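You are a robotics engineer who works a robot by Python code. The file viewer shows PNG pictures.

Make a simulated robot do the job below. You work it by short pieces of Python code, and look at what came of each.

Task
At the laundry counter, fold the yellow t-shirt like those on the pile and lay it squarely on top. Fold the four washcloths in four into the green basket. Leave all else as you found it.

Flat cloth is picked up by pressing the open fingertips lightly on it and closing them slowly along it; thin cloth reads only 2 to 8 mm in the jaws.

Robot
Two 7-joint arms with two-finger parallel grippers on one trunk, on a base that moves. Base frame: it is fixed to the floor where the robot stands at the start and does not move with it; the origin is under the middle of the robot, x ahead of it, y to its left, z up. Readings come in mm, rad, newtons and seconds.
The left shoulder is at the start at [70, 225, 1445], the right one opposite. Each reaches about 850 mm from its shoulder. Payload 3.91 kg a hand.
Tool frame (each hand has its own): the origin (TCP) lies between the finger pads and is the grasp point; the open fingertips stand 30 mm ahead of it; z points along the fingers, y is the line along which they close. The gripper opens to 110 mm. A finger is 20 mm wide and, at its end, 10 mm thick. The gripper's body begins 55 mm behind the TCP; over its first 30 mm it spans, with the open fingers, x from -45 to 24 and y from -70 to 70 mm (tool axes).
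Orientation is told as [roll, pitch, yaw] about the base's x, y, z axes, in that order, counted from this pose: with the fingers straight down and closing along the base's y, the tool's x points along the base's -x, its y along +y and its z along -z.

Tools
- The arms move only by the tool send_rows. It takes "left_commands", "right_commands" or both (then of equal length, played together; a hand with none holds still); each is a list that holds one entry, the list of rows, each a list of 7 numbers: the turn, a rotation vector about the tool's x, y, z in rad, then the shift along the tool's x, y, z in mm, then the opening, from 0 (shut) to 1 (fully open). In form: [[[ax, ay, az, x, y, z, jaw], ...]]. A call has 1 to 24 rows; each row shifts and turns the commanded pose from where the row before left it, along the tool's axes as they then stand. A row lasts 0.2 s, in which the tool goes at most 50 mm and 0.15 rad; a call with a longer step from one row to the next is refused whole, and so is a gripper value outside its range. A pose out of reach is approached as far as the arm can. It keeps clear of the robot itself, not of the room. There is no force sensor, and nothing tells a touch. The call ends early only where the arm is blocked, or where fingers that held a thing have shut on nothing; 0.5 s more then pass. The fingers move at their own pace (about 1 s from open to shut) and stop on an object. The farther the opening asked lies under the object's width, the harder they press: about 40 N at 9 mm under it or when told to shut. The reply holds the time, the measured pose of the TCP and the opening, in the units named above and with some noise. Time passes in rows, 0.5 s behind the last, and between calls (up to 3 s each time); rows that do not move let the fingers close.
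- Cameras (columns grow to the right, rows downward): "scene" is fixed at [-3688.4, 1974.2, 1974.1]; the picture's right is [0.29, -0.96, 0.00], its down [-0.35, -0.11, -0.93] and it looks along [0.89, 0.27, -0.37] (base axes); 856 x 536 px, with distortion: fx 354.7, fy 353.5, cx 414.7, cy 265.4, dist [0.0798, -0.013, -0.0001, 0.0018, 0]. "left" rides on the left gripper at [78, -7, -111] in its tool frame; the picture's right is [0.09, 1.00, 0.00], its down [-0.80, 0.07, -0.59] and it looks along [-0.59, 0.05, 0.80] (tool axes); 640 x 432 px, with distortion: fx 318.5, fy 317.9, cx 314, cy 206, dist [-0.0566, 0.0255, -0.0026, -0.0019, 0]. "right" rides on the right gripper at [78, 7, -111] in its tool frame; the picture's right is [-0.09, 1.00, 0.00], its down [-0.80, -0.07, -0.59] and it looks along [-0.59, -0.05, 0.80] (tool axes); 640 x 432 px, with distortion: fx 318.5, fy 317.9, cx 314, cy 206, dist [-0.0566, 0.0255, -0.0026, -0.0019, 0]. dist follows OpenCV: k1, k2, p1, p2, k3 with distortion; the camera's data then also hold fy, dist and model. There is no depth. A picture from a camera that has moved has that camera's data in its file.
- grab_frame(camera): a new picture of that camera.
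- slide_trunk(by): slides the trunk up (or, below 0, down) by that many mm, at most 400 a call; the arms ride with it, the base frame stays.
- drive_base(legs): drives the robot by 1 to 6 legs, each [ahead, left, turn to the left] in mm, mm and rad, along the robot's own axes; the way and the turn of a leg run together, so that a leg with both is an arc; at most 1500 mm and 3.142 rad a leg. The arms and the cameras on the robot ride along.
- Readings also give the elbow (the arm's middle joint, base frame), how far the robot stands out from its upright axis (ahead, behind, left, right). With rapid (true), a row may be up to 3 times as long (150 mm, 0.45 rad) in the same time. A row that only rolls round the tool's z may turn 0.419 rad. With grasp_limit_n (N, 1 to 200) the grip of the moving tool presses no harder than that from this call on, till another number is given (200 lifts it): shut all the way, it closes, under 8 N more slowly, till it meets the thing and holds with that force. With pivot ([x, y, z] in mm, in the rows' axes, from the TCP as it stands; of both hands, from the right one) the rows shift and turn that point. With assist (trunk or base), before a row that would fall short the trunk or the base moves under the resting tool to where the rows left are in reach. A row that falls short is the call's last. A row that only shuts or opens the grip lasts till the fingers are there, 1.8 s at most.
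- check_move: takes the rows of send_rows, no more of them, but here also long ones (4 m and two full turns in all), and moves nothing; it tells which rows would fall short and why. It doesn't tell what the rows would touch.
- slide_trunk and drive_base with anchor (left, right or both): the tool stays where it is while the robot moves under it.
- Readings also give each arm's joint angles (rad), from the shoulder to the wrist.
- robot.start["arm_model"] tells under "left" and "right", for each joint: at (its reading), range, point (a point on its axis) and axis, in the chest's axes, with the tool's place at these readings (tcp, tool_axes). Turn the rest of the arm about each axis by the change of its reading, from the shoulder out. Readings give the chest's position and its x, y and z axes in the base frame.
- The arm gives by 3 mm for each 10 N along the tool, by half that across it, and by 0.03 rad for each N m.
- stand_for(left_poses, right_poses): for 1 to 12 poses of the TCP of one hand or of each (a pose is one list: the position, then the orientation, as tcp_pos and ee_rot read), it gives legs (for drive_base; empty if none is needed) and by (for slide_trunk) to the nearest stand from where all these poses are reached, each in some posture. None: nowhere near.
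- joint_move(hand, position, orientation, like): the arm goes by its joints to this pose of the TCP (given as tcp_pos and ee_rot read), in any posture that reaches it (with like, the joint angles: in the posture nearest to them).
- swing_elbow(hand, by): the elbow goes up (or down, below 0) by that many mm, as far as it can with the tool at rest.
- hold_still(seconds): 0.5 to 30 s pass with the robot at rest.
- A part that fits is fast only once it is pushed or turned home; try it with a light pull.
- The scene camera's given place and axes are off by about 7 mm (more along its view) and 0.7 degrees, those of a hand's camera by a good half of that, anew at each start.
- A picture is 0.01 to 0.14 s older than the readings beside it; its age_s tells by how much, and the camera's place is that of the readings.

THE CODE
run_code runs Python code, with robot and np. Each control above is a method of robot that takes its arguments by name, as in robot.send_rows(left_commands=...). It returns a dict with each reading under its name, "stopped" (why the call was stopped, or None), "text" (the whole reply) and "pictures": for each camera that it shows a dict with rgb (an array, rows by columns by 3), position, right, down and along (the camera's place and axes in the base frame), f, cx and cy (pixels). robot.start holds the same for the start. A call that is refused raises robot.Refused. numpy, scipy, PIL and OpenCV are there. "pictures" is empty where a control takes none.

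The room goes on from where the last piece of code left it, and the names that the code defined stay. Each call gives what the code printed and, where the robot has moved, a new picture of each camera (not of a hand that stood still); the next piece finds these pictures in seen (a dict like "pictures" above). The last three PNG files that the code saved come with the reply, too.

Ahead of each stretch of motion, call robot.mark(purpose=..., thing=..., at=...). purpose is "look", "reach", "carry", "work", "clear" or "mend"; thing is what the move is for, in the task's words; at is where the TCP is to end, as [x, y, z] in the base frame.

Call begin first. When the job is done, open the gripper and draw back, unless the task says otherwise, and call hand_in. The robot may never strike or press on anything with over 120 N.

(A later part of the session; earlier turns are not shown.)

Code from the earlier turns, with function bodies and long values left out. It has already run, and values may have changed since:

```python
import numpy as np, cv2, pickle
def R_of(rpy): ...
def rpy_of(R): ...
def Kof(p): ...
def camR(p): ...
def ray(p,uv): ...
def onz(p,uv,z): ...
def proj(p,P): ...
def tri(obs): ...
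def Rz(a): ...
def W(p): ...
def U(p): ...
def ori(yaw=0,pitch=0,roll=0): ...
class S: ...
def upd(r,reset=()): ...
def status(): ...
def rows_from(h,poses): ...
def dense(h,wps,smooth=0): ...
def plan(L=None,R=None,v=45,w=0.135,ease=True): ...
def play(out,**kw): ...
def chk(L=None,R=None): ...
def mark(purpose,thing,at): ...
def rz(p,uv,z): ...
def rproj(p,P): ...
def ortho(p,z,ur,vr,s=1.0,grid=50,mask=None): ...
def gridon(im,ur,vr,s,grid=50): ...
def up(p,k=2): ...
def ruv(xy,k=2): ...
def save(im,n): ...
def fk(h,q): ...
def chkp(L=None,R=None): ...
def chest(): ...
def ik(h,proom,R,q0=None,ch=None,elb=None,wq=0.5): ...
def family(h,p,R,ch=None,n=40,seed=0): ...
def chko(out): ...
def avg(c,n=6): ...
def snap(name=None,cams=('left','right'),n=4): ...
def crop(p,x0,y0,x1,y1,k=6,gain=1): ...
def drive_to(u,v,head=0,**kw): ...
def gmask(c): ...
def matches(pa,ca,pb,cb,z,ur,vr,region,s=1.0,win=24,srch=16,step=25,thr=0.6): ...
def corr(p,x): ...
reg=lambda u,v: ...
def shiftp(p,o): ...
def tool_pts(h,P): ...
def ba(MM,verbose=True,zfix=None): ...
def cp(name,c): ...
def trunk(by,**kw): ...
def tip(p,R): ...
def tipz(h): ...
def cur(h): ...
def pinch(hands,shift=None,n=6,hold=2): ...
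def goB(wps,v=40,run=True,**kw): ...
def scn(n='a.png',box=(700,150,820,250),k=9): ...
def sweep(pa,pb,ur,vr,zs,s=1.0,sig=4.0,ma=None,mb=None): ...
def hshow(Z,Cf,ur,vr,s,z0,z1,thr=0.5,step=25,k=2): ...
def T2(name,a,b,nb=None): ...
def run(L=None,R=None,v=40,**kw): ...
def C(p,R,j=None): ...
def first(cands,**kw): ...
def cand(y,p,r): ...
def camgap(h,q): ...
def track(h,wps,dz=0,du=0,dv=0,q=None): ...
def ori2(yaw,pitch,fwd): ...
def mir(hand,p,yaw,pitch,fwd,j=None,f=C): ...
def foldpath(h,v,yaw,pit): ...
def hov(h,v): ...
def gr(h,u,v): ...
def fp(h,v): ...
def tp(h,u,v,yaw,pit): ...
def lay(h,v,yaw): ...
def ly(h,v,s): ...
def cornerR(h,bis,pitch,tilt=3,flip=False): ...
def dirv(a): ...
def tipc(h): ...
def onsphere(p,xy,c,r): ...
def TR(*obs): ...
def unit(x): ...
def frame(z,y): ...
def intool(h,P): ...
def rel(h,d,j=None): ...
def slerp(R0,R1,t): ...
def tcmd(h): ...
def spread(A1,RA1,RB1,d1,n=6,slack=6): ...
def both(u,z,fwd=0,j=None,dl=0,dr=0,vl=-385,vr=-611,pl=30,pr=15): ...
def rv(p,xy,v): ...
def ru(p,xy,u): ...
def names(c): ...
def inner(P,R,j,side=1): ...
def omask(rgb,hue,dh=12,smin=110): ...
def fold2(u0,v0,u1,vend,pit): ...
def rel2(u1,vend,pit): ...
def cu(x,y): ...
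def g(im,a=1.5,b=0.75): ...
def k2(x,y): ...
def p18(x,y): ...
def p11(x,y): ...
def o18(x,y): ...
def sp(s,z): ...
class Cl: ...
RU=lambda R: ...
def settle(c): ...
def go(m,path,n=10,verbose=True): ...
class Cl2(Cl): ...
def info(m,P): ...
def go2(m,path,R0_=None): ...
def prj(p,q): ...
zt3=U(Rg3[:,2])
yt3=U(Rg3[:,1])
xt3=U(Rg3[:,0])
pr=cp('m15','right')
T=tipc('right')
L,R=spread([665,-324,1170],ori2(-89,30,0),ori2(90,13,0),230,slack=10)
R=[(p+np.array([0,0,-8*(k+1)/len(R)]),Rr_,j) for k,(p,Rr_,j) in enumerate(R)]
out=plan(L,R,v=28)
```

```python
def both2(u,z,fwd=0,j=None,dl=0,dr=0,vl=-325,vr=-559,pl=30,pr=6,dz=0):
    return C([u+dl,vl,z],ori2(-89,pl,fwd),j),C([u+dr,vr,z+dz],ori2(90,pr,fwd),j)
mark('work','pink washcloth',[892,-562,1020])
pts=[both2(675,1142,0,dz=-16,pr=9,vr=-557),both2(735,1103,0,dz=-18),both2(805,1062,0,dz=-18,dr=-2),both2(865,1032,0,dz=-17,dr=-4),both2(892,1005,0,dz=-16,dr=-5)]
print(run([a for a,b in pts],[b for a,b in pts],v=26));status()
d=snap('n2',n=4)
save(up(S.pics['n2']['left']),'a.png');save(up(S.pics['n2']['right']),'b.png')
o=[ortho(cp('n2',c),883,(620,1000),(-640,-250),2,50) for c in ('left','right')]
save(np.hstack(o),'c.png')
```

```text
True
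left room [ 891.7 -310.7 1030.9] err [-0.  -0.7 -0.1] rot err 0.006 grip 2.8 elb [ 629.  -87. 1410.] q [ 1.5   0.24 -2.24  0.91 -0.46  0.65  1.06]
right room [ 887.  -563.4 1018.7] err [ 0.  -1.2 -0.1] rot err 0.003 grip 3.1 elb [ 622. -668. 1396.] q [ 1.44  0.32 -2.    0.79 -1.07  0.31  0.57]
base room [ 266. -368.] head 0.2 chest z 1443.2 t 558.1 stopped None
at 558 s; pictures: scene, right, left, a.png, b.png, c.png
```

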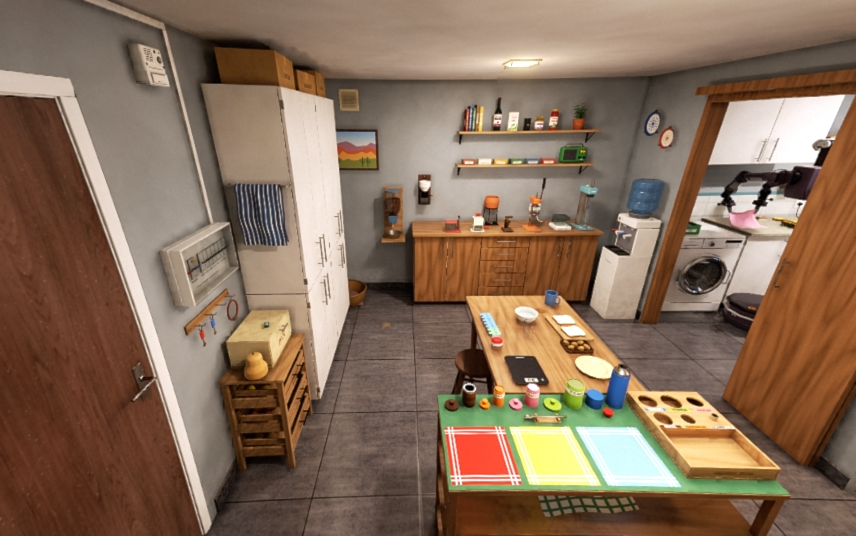

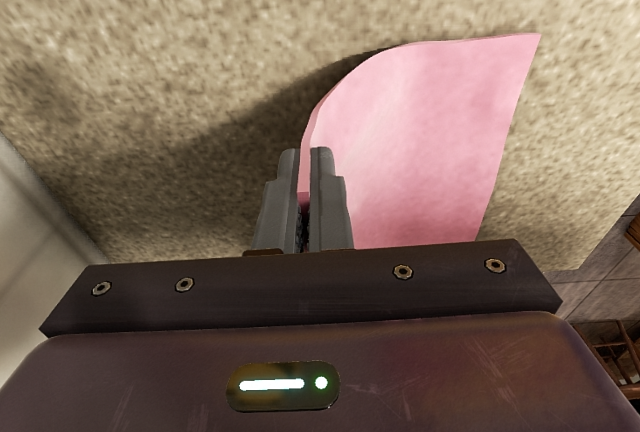

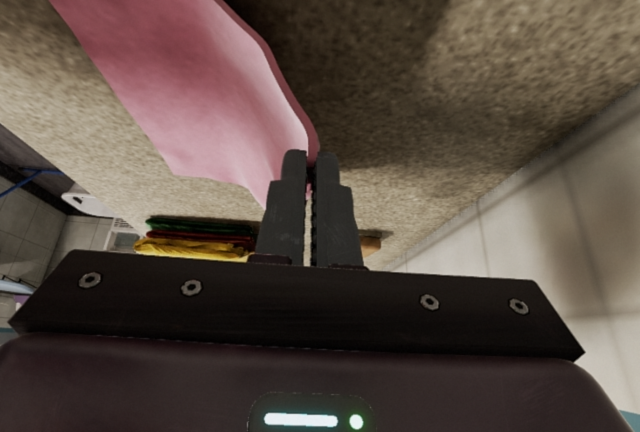

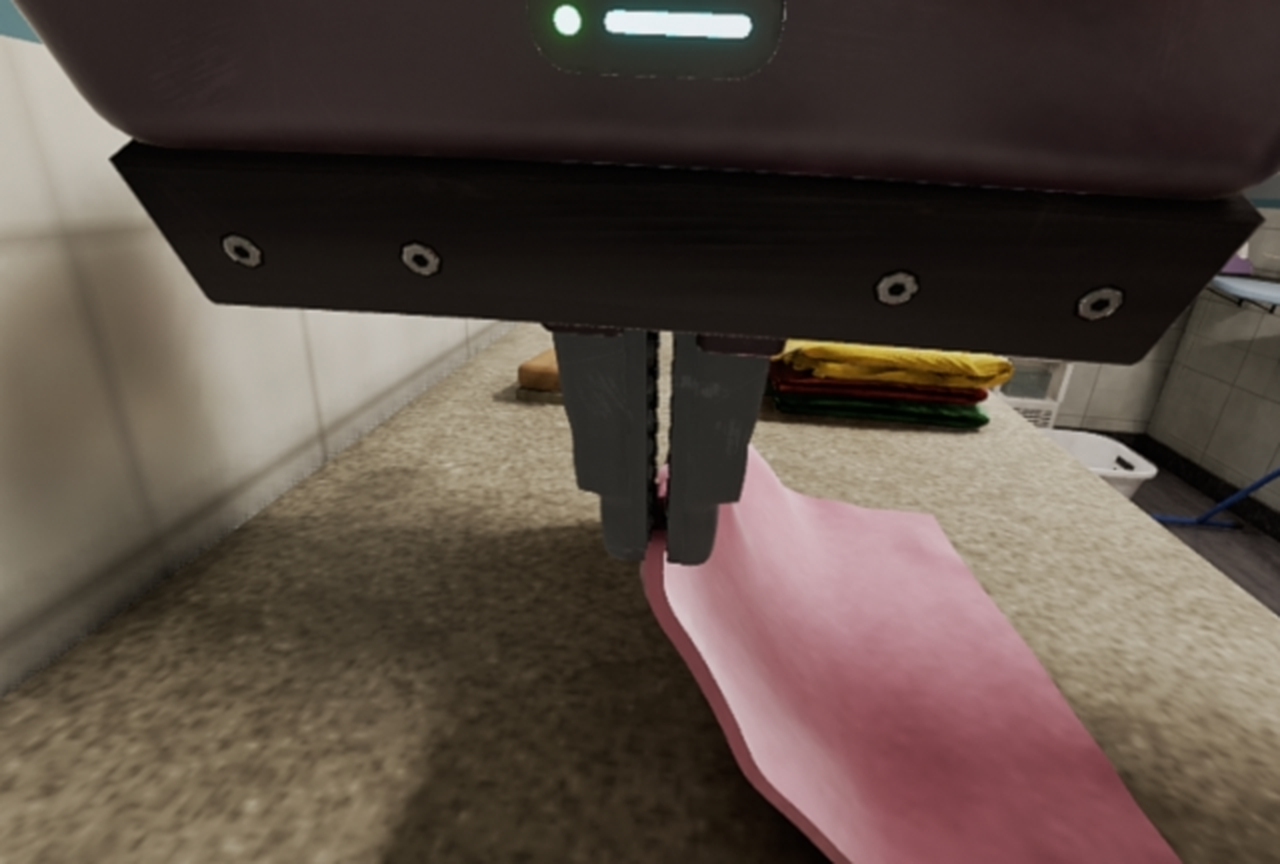

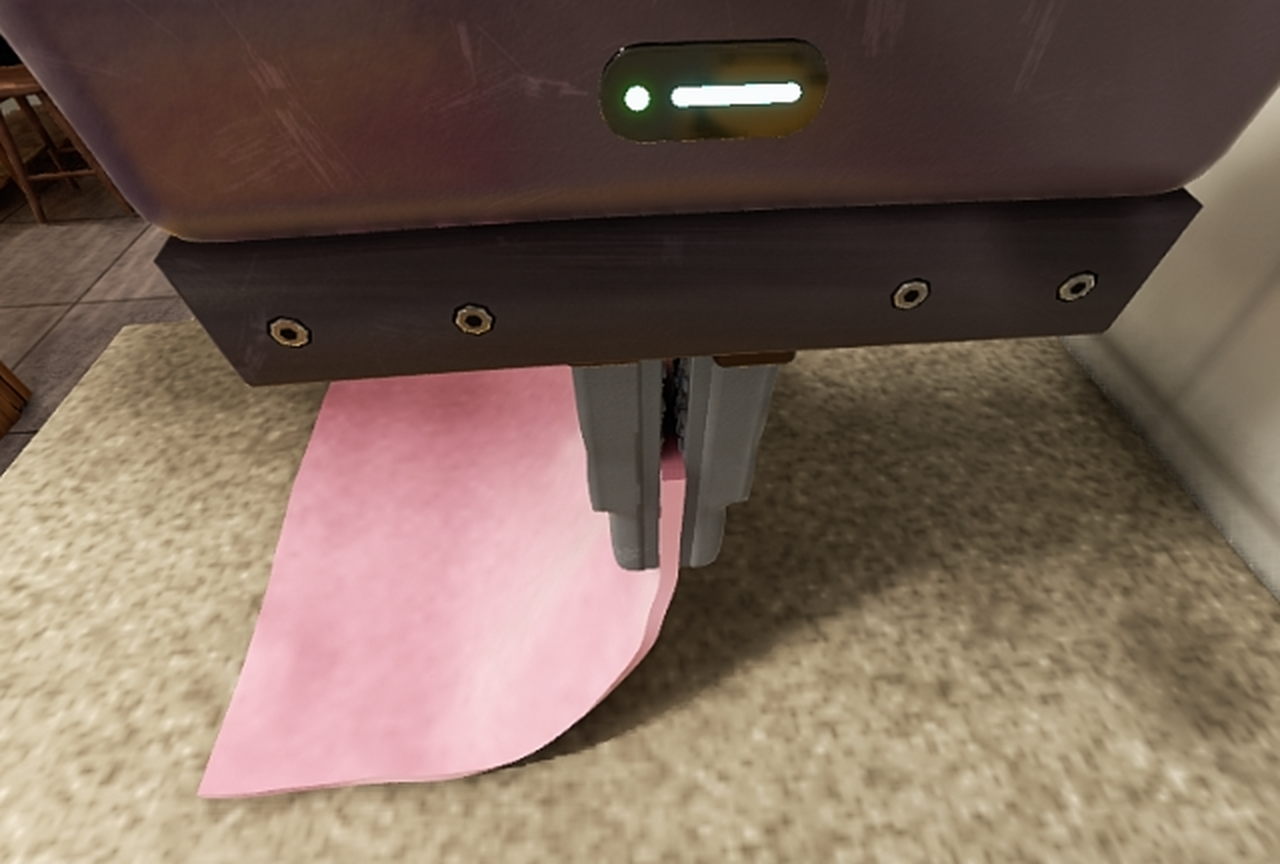

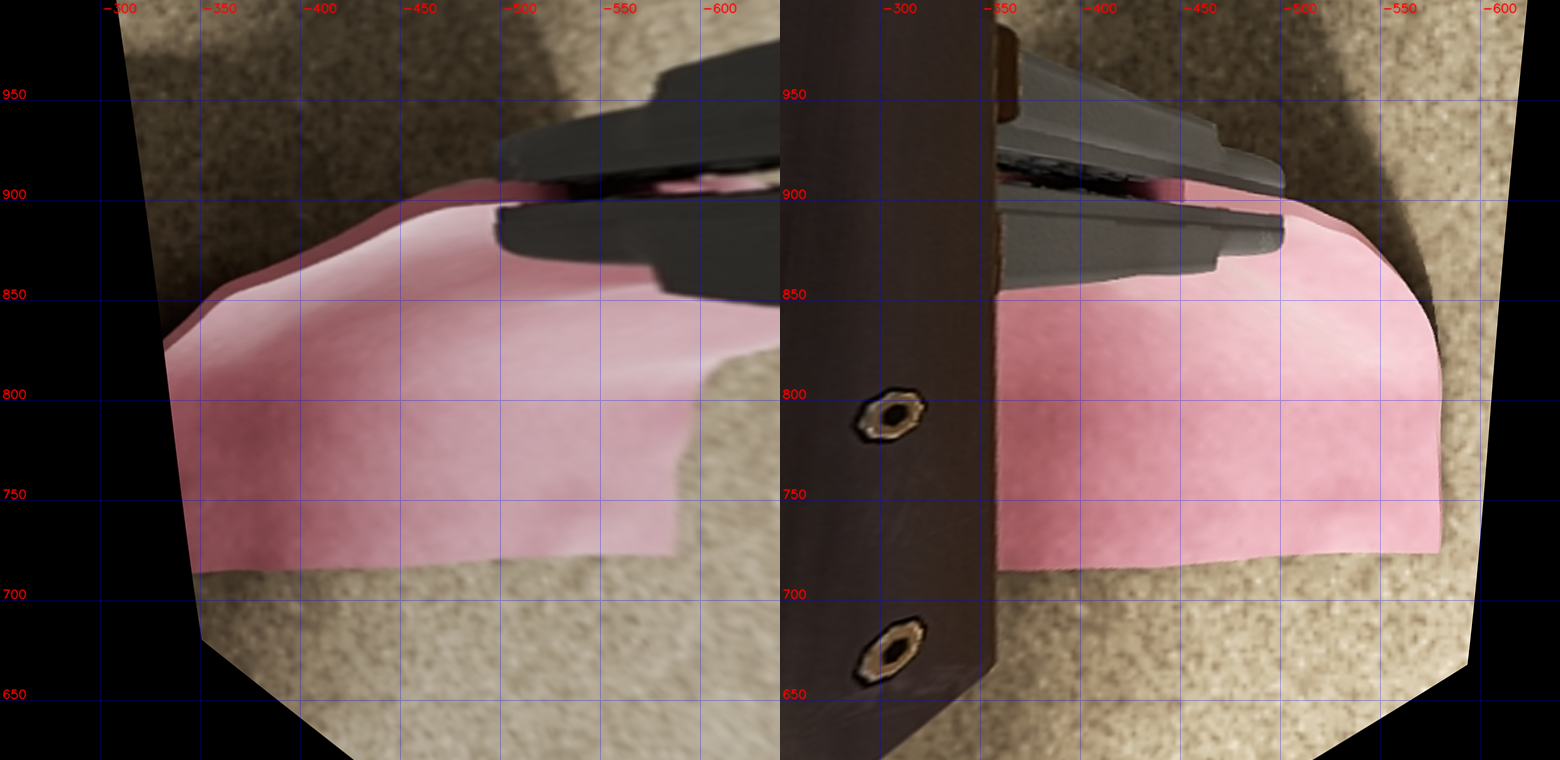

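```python
mark('work','pink washcloth',[749,-567,926])
pts=[both2(845,992,8,dz=-14,dr=2,vr=-560),both2(793,966,17,dz=-11,dr=12,vr=-562,pr=5),both2(755,932,26,dz=-5,dr=23,vr=-563,pr=4),both2(733,900,30,dz=0,dr=31,vr=-564,pr=4)]
print(run([a for a,b in pts],[b for a,b in pts],v=24));status()
d=snap('n3',n=4)
save(up(S.pics['n3']['left']),'a.png');save(up(S.pics['n3']['right']),'b.png')
o=[ortho(cp('n3',c),883,(620,1000),(-640,-250),2,50) for c in ('left','right')]
save(np.hstack(o),'c.png')
```

```text
True
left room [ 718.5 -311.1  922.8] err [-1.3 -1.1  0.4] rot err 0.011 grip 2.7 elb [ 553.   26. 1322.] q [ 1.1   0.65 -2.16  1.62  0.08 -0.32  0.48]
right room [ 748.2 -567.6  925.8] err [-0.9 -1.5 -0.1] rot err 0.005 grip 3.1 elb [ 536. -797. 1354.] q [ 1.19  0.81 -2.12  1.68 -0.26 -0.62  0.55]
base room [ 266. -368.] head 0.2 chest z 1444.0 t 561.5 stopped None
at 562 s; pictures: scene, right, left, a.png, b.png, c.png
```

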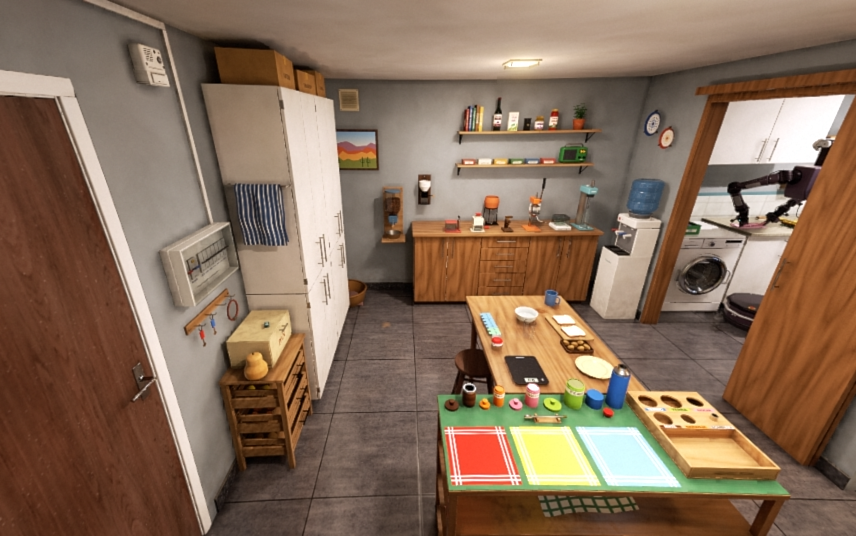

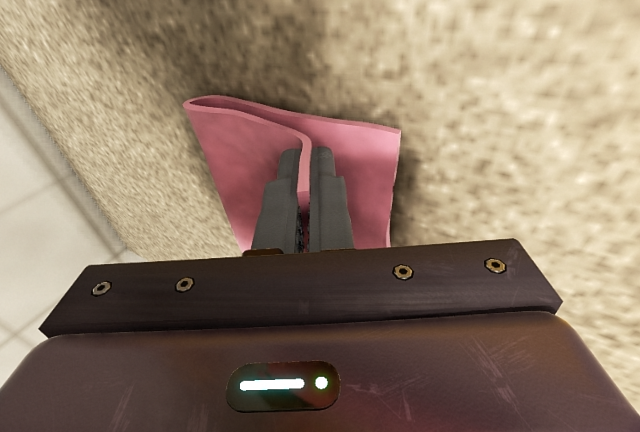

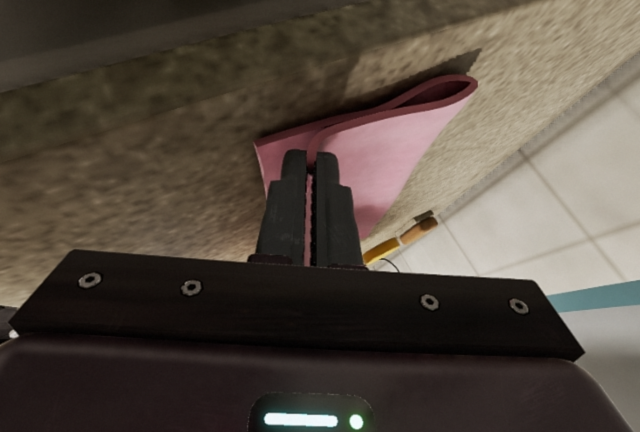

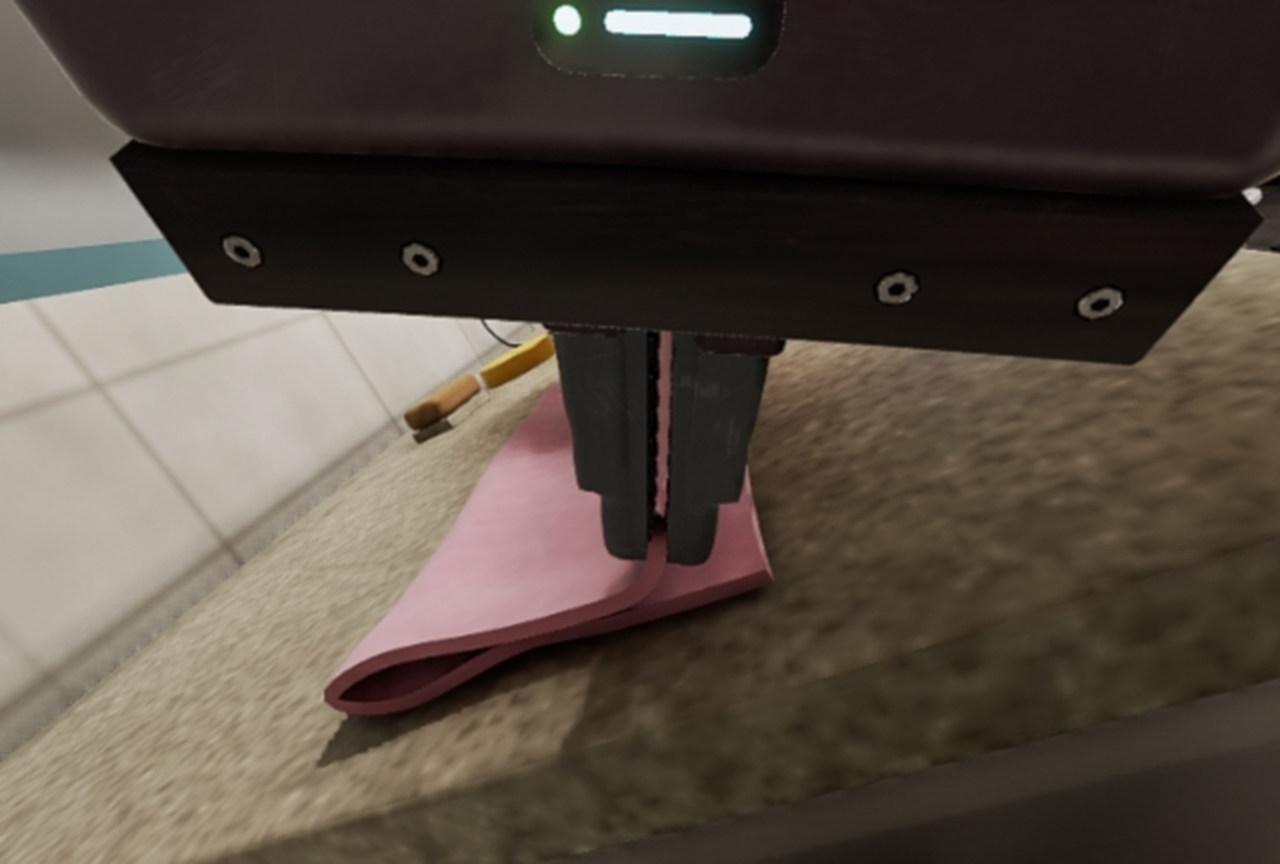

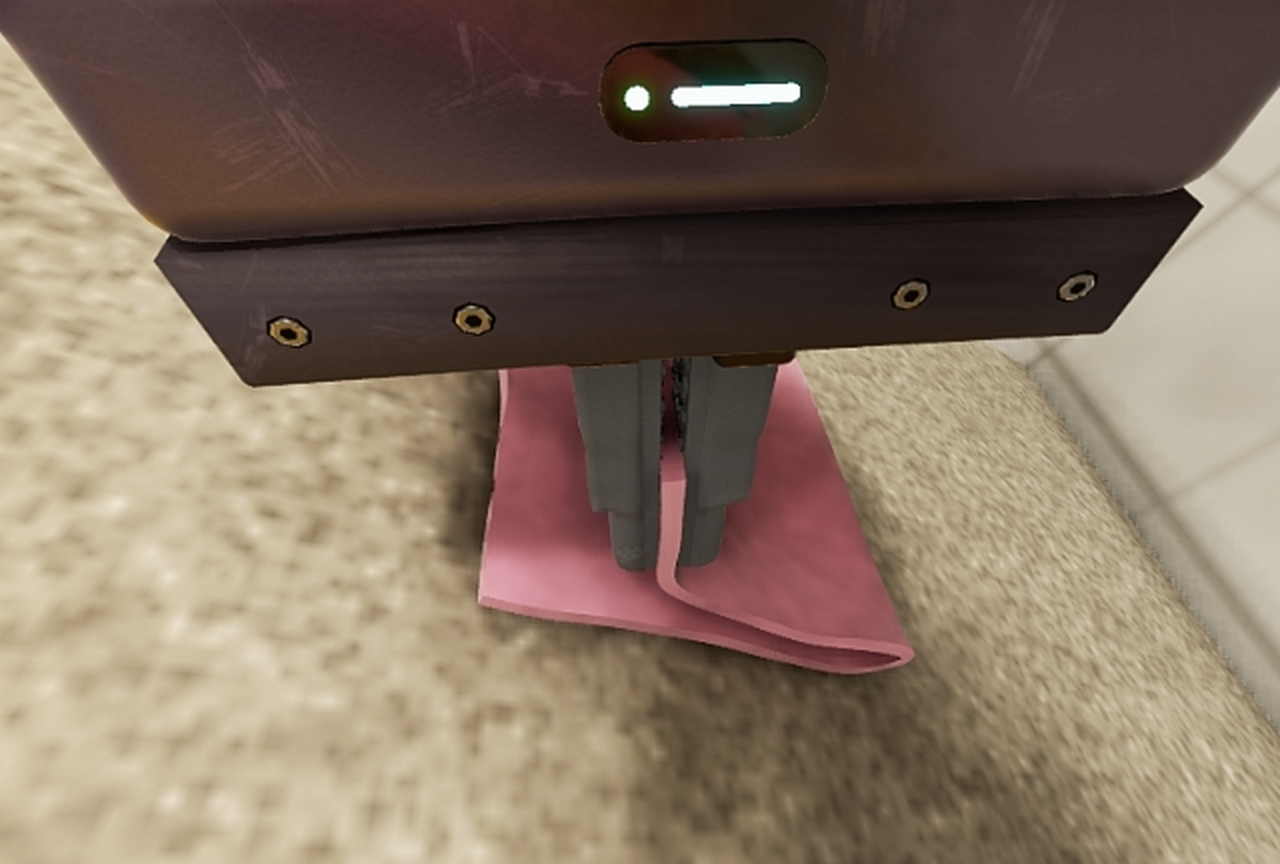

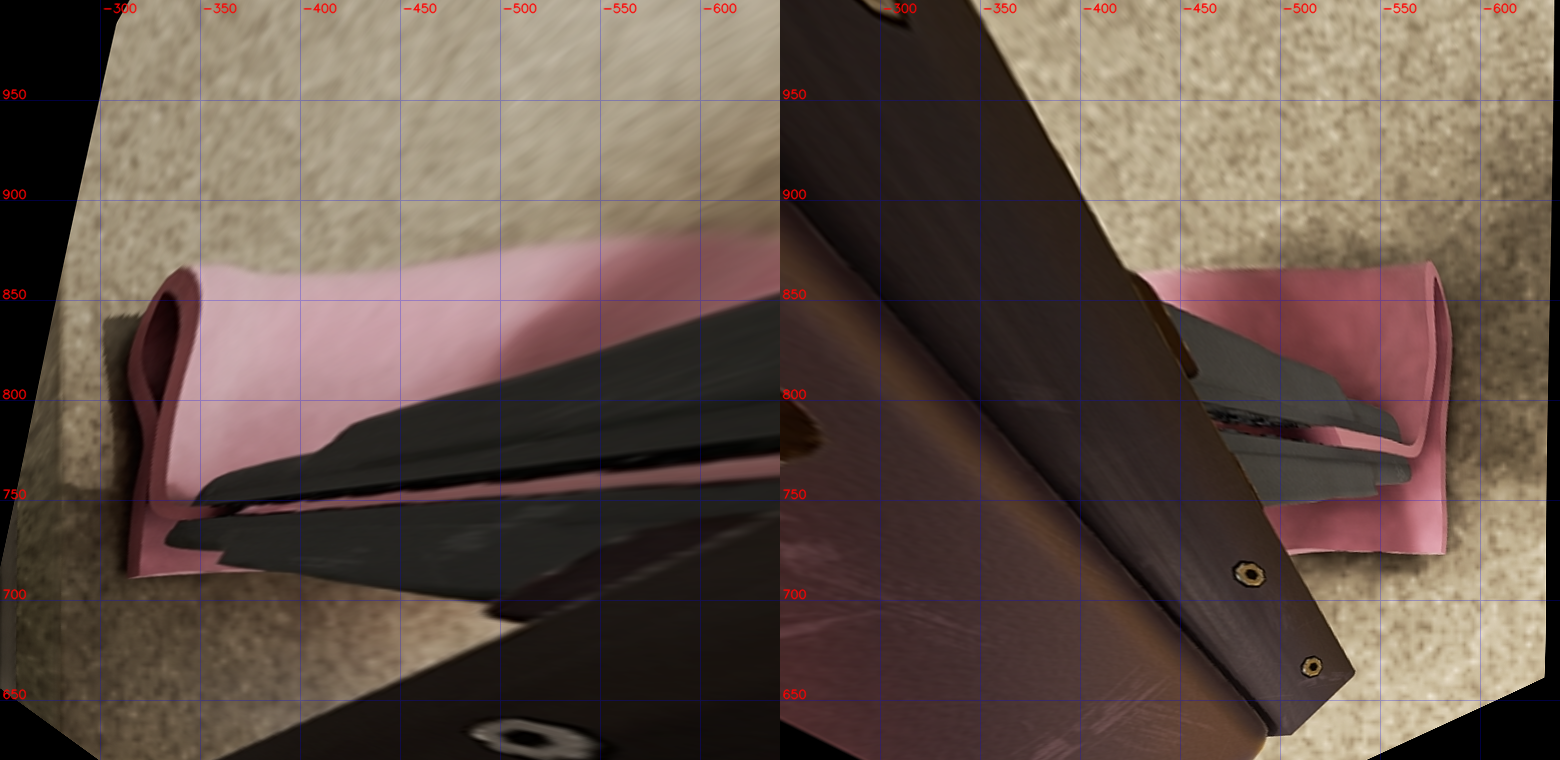

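```python
mark('clear','pink washcloth',[785,-575,975])
k=dict(vr=-564,pr=4)
pts=[both2(730,902,30,0.15,dr=30,**k),both2(722,905,30,0.3,dr=27,**k),both2(704,925,28,0.33,dr=18,dz=-2,**k)]
out={'left':[],'right':[]}
for a,b in [pts[0],pts[0],pts[1],pts[1]]:
    out['left'].append((W(a[0]),a[1],a[2]));out['right'].append((W(b[0]),b[1],b[2]))
play(out)
L=[pts[2][0],C([698,-270,990],ori2(-70,22,14),0.4),C([700,-190,1045],ori(-48,15),0.45)]
R=[pts[2][1],C([735,-567,965],ori2(55,10,18),0.36),C([785,-570,950],ori(0,13,6),0.38)]
print(run(L,R,v=32));status()
d=snap('n4',n=4)
save(up(S.pics['n4']['left']),'a.png');save(up(S.pics['n4']['right']),'b.png')
o=[ortho(cp('n4',c),888,(620,1000),(-640,-250),2,50) for c in ('left','right')]
save(np.hstack(o),'c.png')
```

```text
True
left room [ 694.7 -185.1 1072.9] err [-0.1 -0.8 -1.1] rot err 0.004 grip 49.7 elb [ 508.  102. 1419.] q [ 1.46  1.02 -1.85  2.03 -0.98 -0.25  1.66]
right room [ 778.1 -574.4  978.8] err [-0.2 -1.3 -0.3] rot err 0.007 grip 40.1 elb [ 535. -797. 1351.] q [ 1.14  0.81 -1.66  1.55 -0.9  -0.34  2.16]
base room [ 266. -368.] head 0.2 chest z 1444.0 t 566.7 stopped None
at 567 s; pictures: scene, right, left, a.png, b.png, c.png
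```

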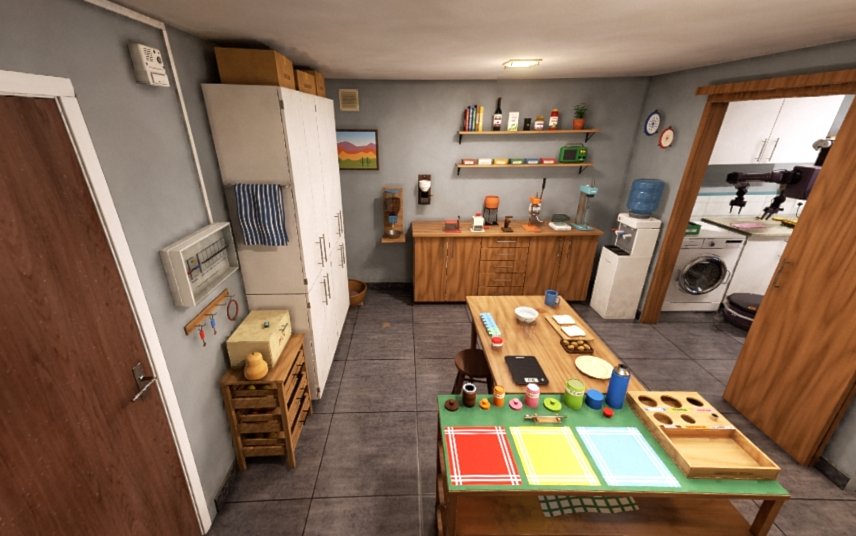

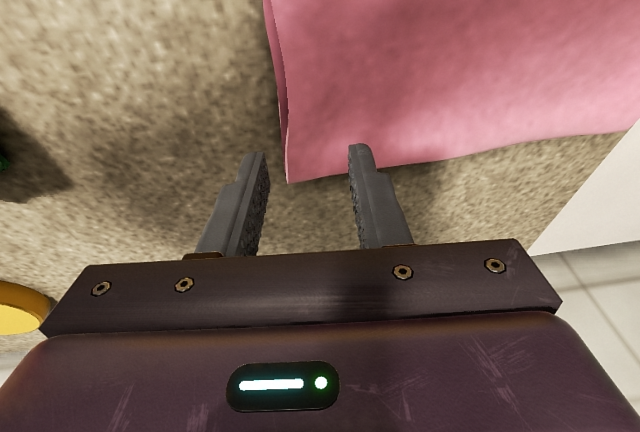

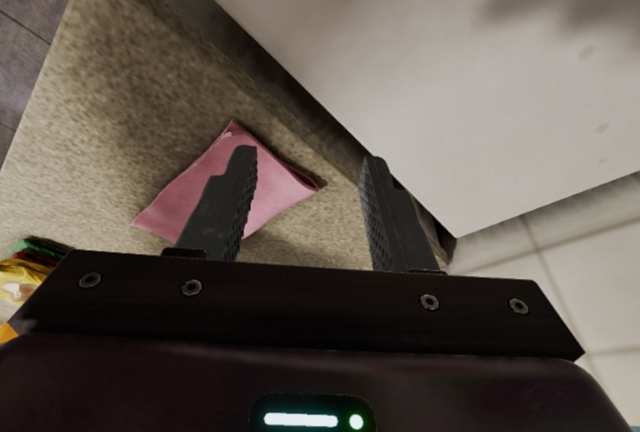

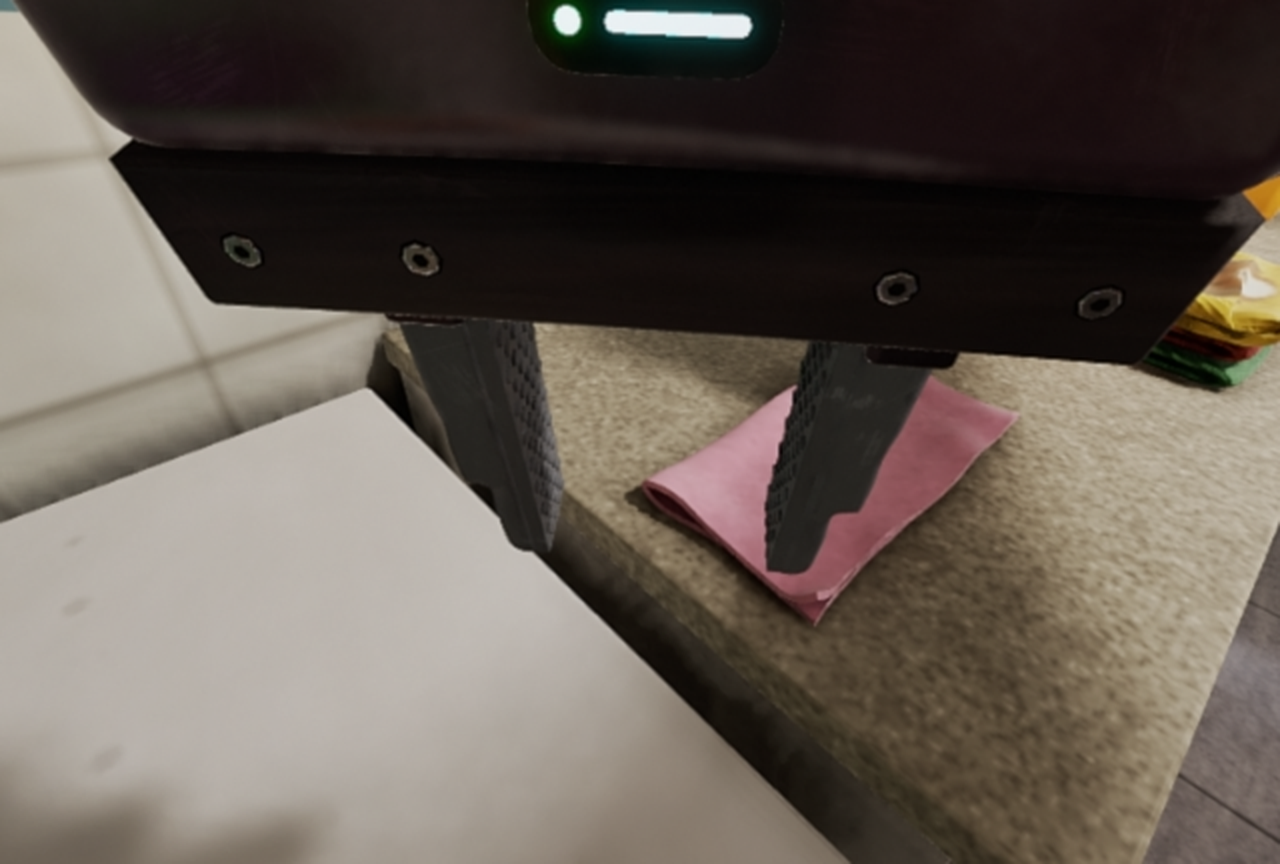

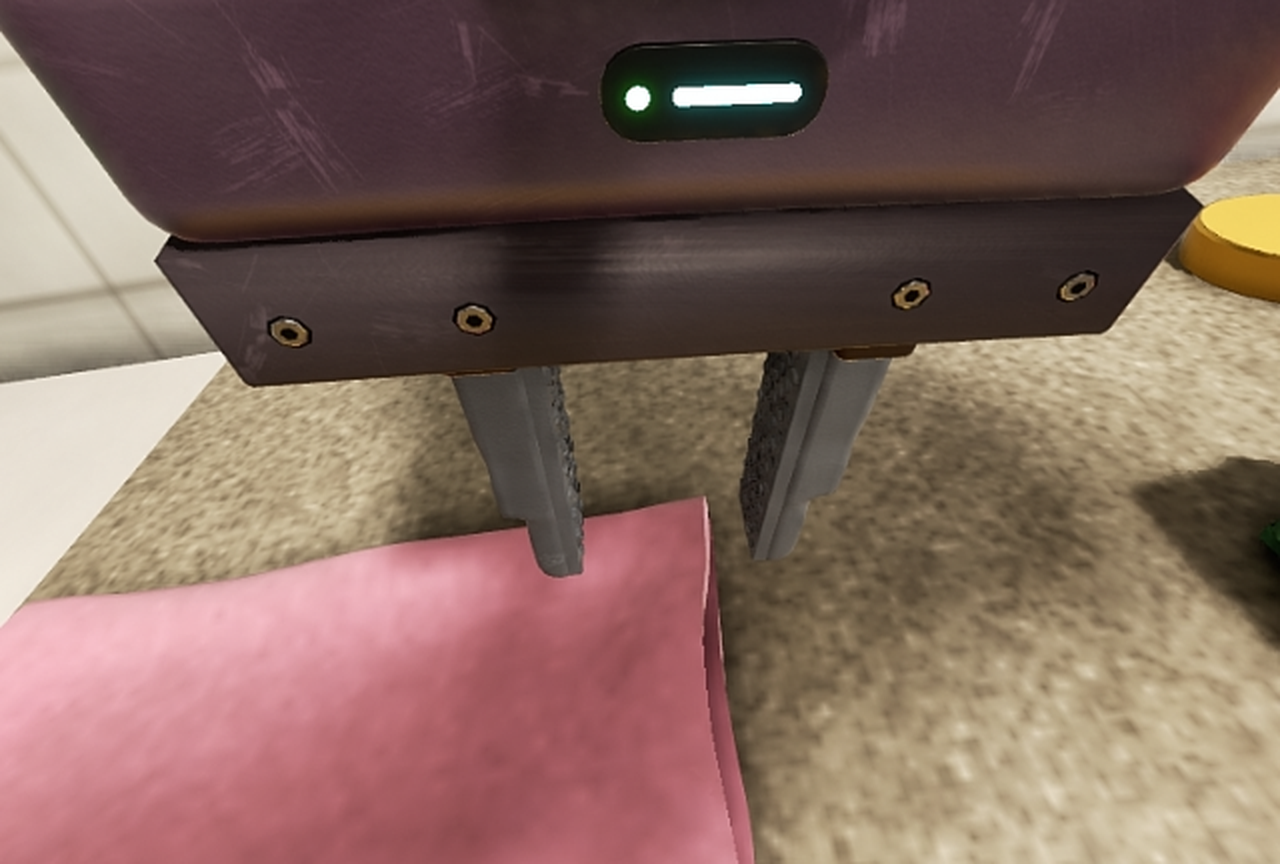

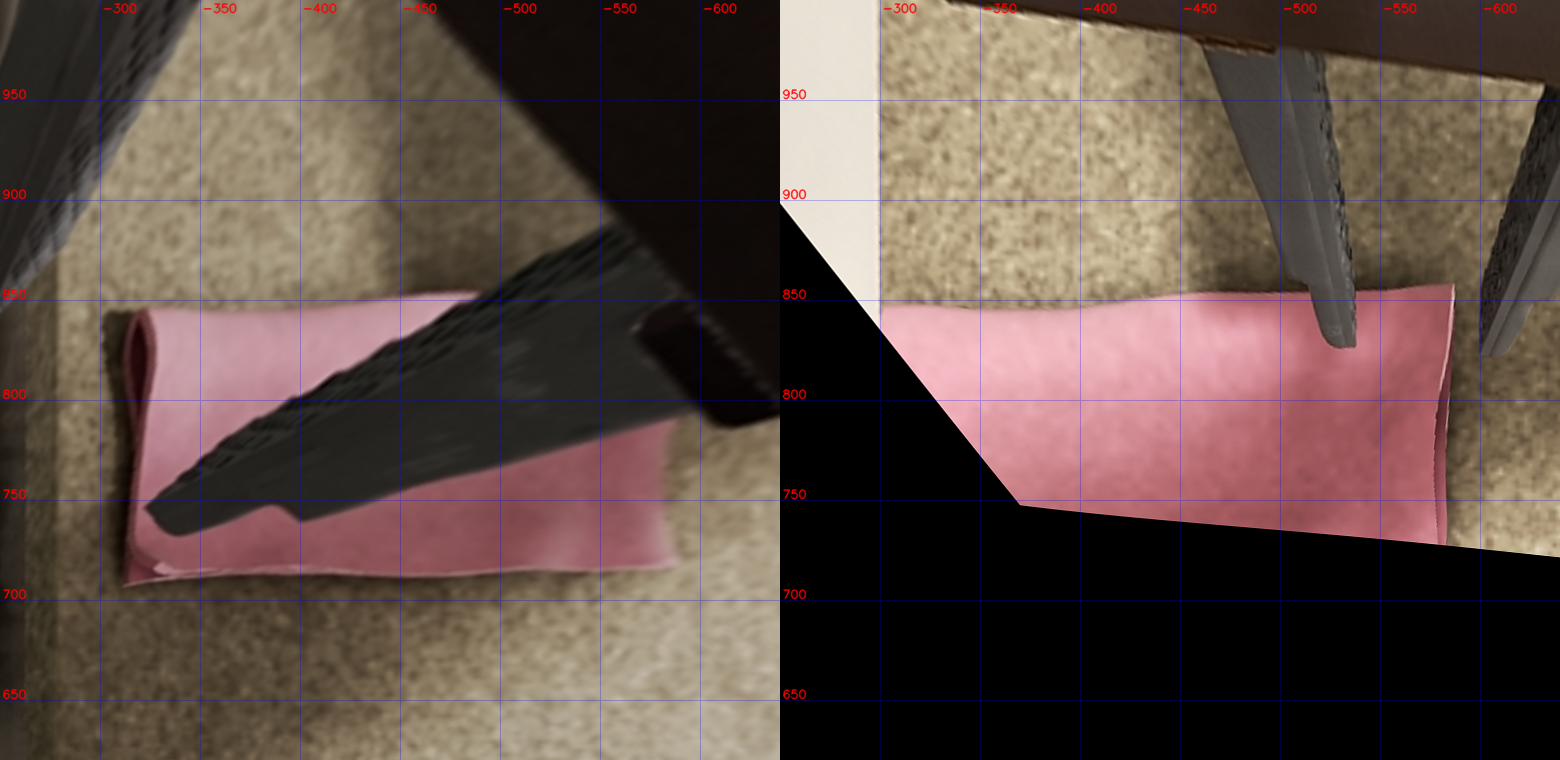

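```python
d=snap('n5',('left',),n=8)
save(g(crop(S.pics['n5']['left'],740,540,900,650,12),1.2,0.9),'a.png')
```

```text
at 567 s; pictures: a.png
```

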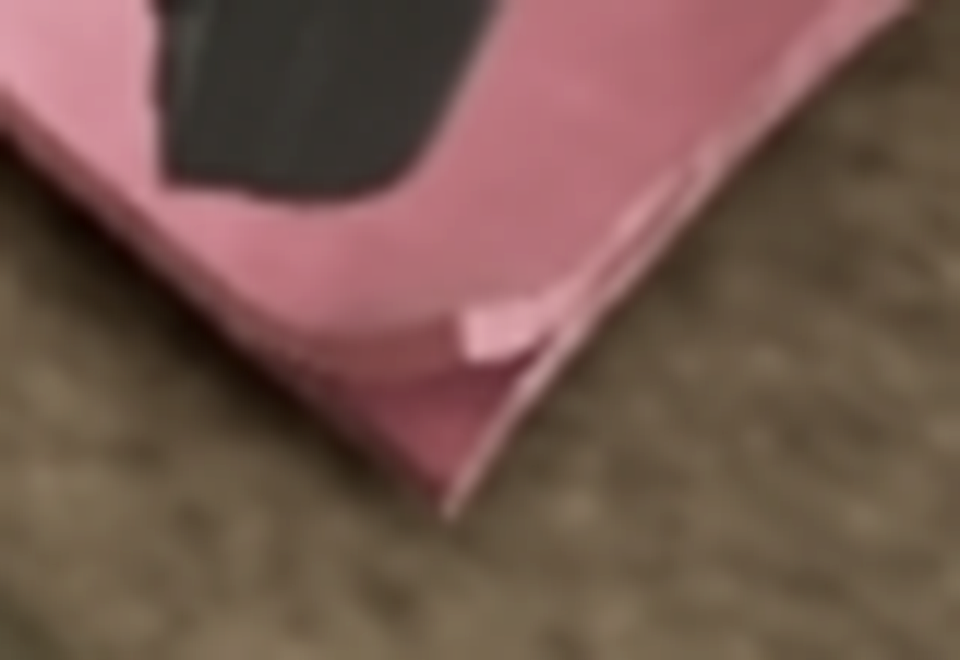

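```python
Rg=ori(0,13,6)
mark('reach','pink washcloth',[781,-569,913])
print(run(None,[C([787,-567,905],Rg,0.38),C([787,-566,883.8],Rg,0.38)],v=22))
print(tipc('right'))
pinch(['right'],{'right':np.array([0,17,-0.5])},7)
status();print(tipc('right'))
d=snap('n6',n=4)
save(up(S.pics['n6']['right']),'b.png')
```

```text
True
[ 787.46502431 -567.58987177  884.74409321]
left room [ 694.  -185.1 1072.9] err [-0.8 -0.9 -1.1] rot err 0.005 grip 49.7 elb [ 509.  102. 1419.] q [ 1.46  1.01 -1.85  2.02 -0.98 -0.25  1.66]
right room [ 780.9 -554.1  916.1] err [ 0.6 -2.   3.7] rot err 0.004 grip 6.2 elb [ 547. -764. 1318.] q [ 1.04  0.67 -1.7   1.35 -0.76 -0.34  2.1 ]
base room [ 266. -368.] head 0.2 chest z 1444.4 t 570.2 stopped None
[ 787.73861898 -551.05120532  887.04481562]
at 570 s; pictures: scene, right, b.png
```

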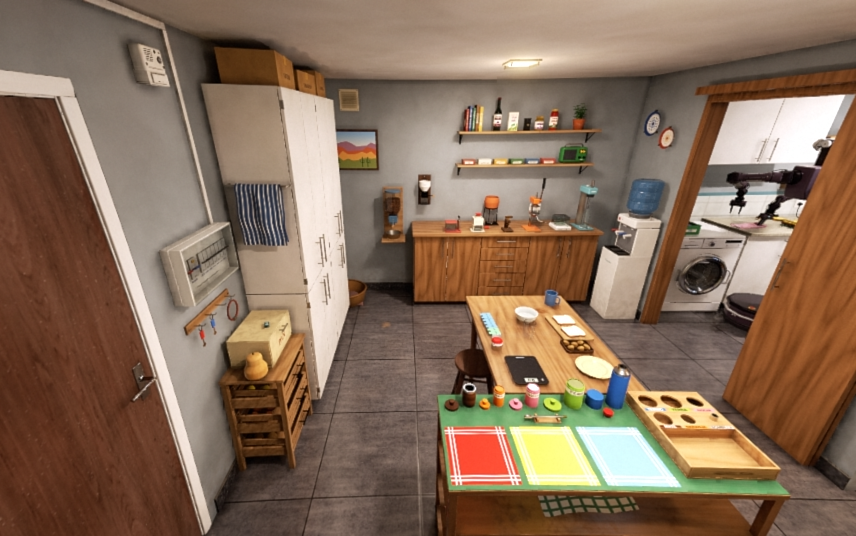

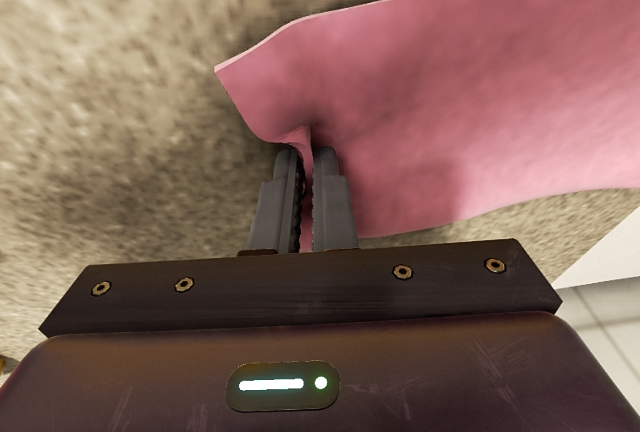

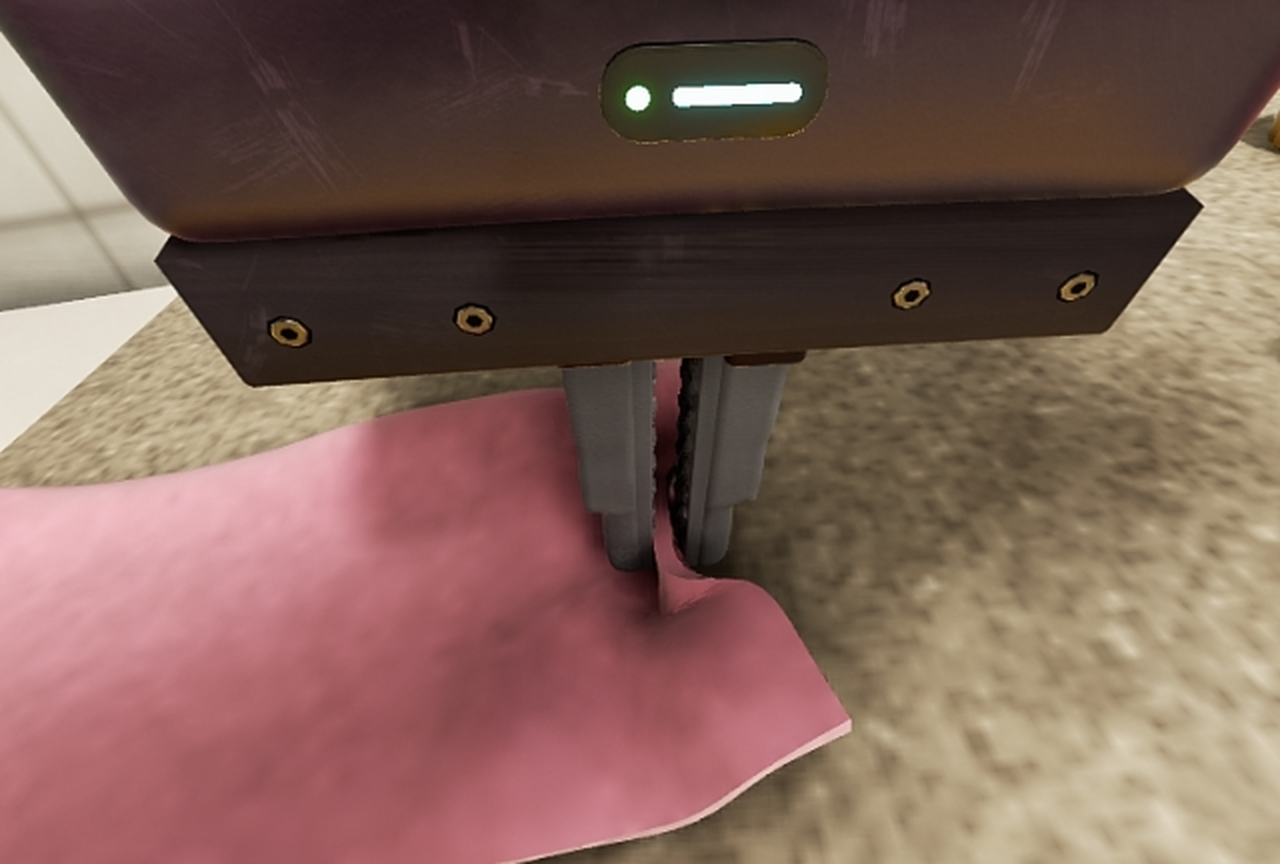

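```python
d=snap('n7',n=8)
save(g(crop(S.pics['n7']['right'],560,400,880,760,6),1.3,0.8),'b.png')
save(g(crop(S.pics['n7']['left'],760,320,1060,520,8),1.3,0.8),'a.png')
```

```text
at 570 s; pictures: b.png, a.png
```

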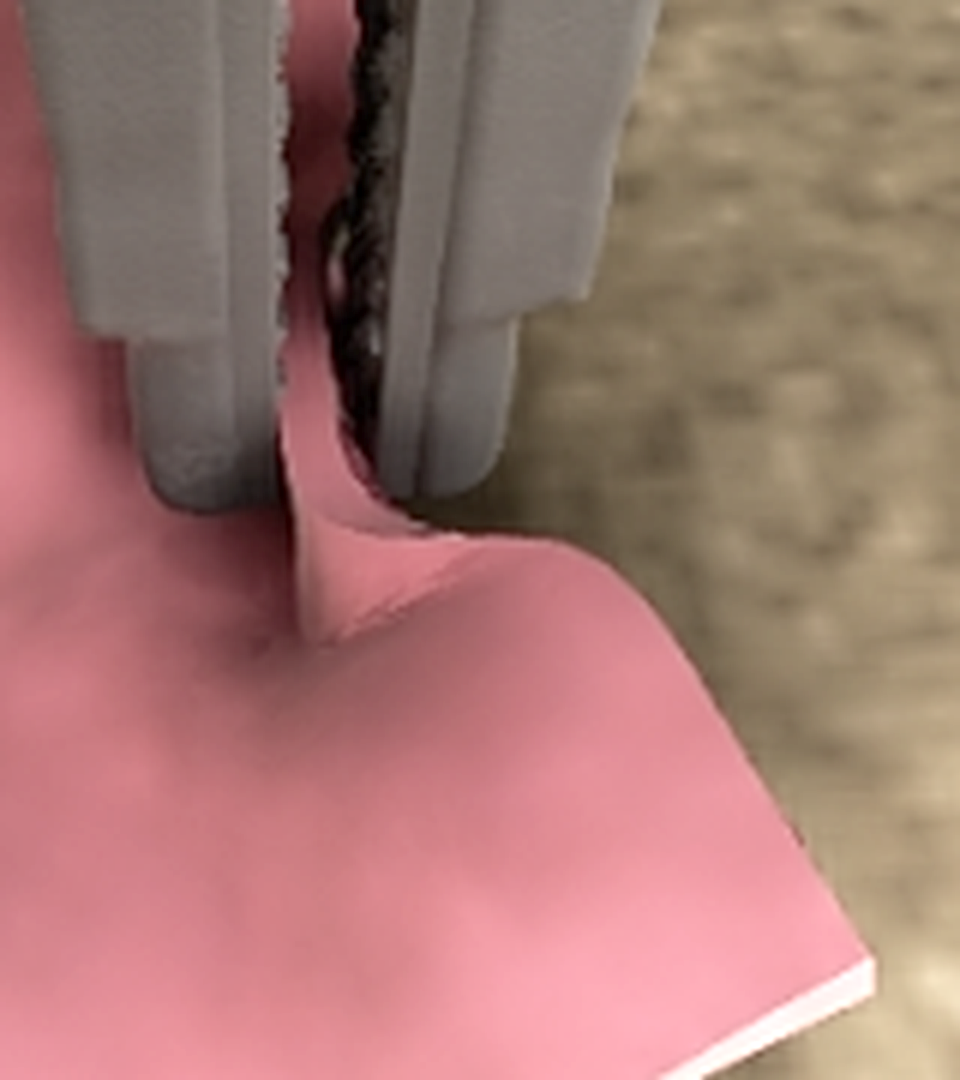

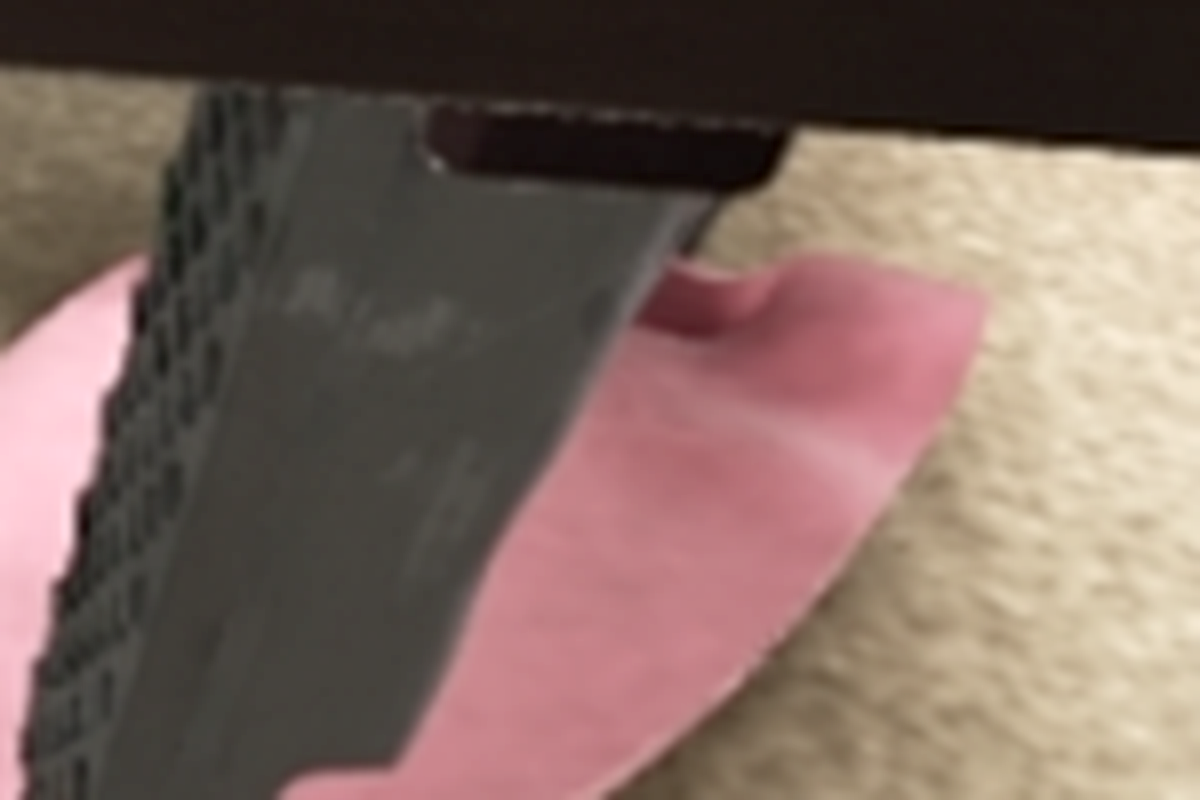

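```python
vend=-345.;u1=779.
F=fold2(787,-549,u1,vend,13)
mark('work','pink washcloth',[772,-337,935])
print(run([C([688,-140,1045],ori(-44,15),0.45),C([678,-105,1045],ori(-40,15),0.45)],F[:2],v=24));status()
d=snap('n8',n=4)
save(up(S.pics['n8']['left']),'a.png');save(up(S.pics['n8']['right']),'b.png')
```

```text
True
left room [ 670.9 -100.  1073. ] err [-1.1  0.  -1. ] rot err 0.01 grip 49.7 elb [ 431.  142. 1426.] q [ 1.44  1.31 -1.85  2.09 -0.96 -0.23  1.56]
right room [ 777.4 -504.7  987.9] err [-1.1 -0.6 -0.9] rot err 0.005 grip 5.6 elb [ 574. -742. 1339.] q [ 1.16  0.59 -1.64  1.5  -1.08 -0.49  2.37]
base room [ 266. -368.] head 0.2 chest z 1443.9 t 572.5 stopped None
at 573 s; pictures: scene, right, left, a.png, b.png
```

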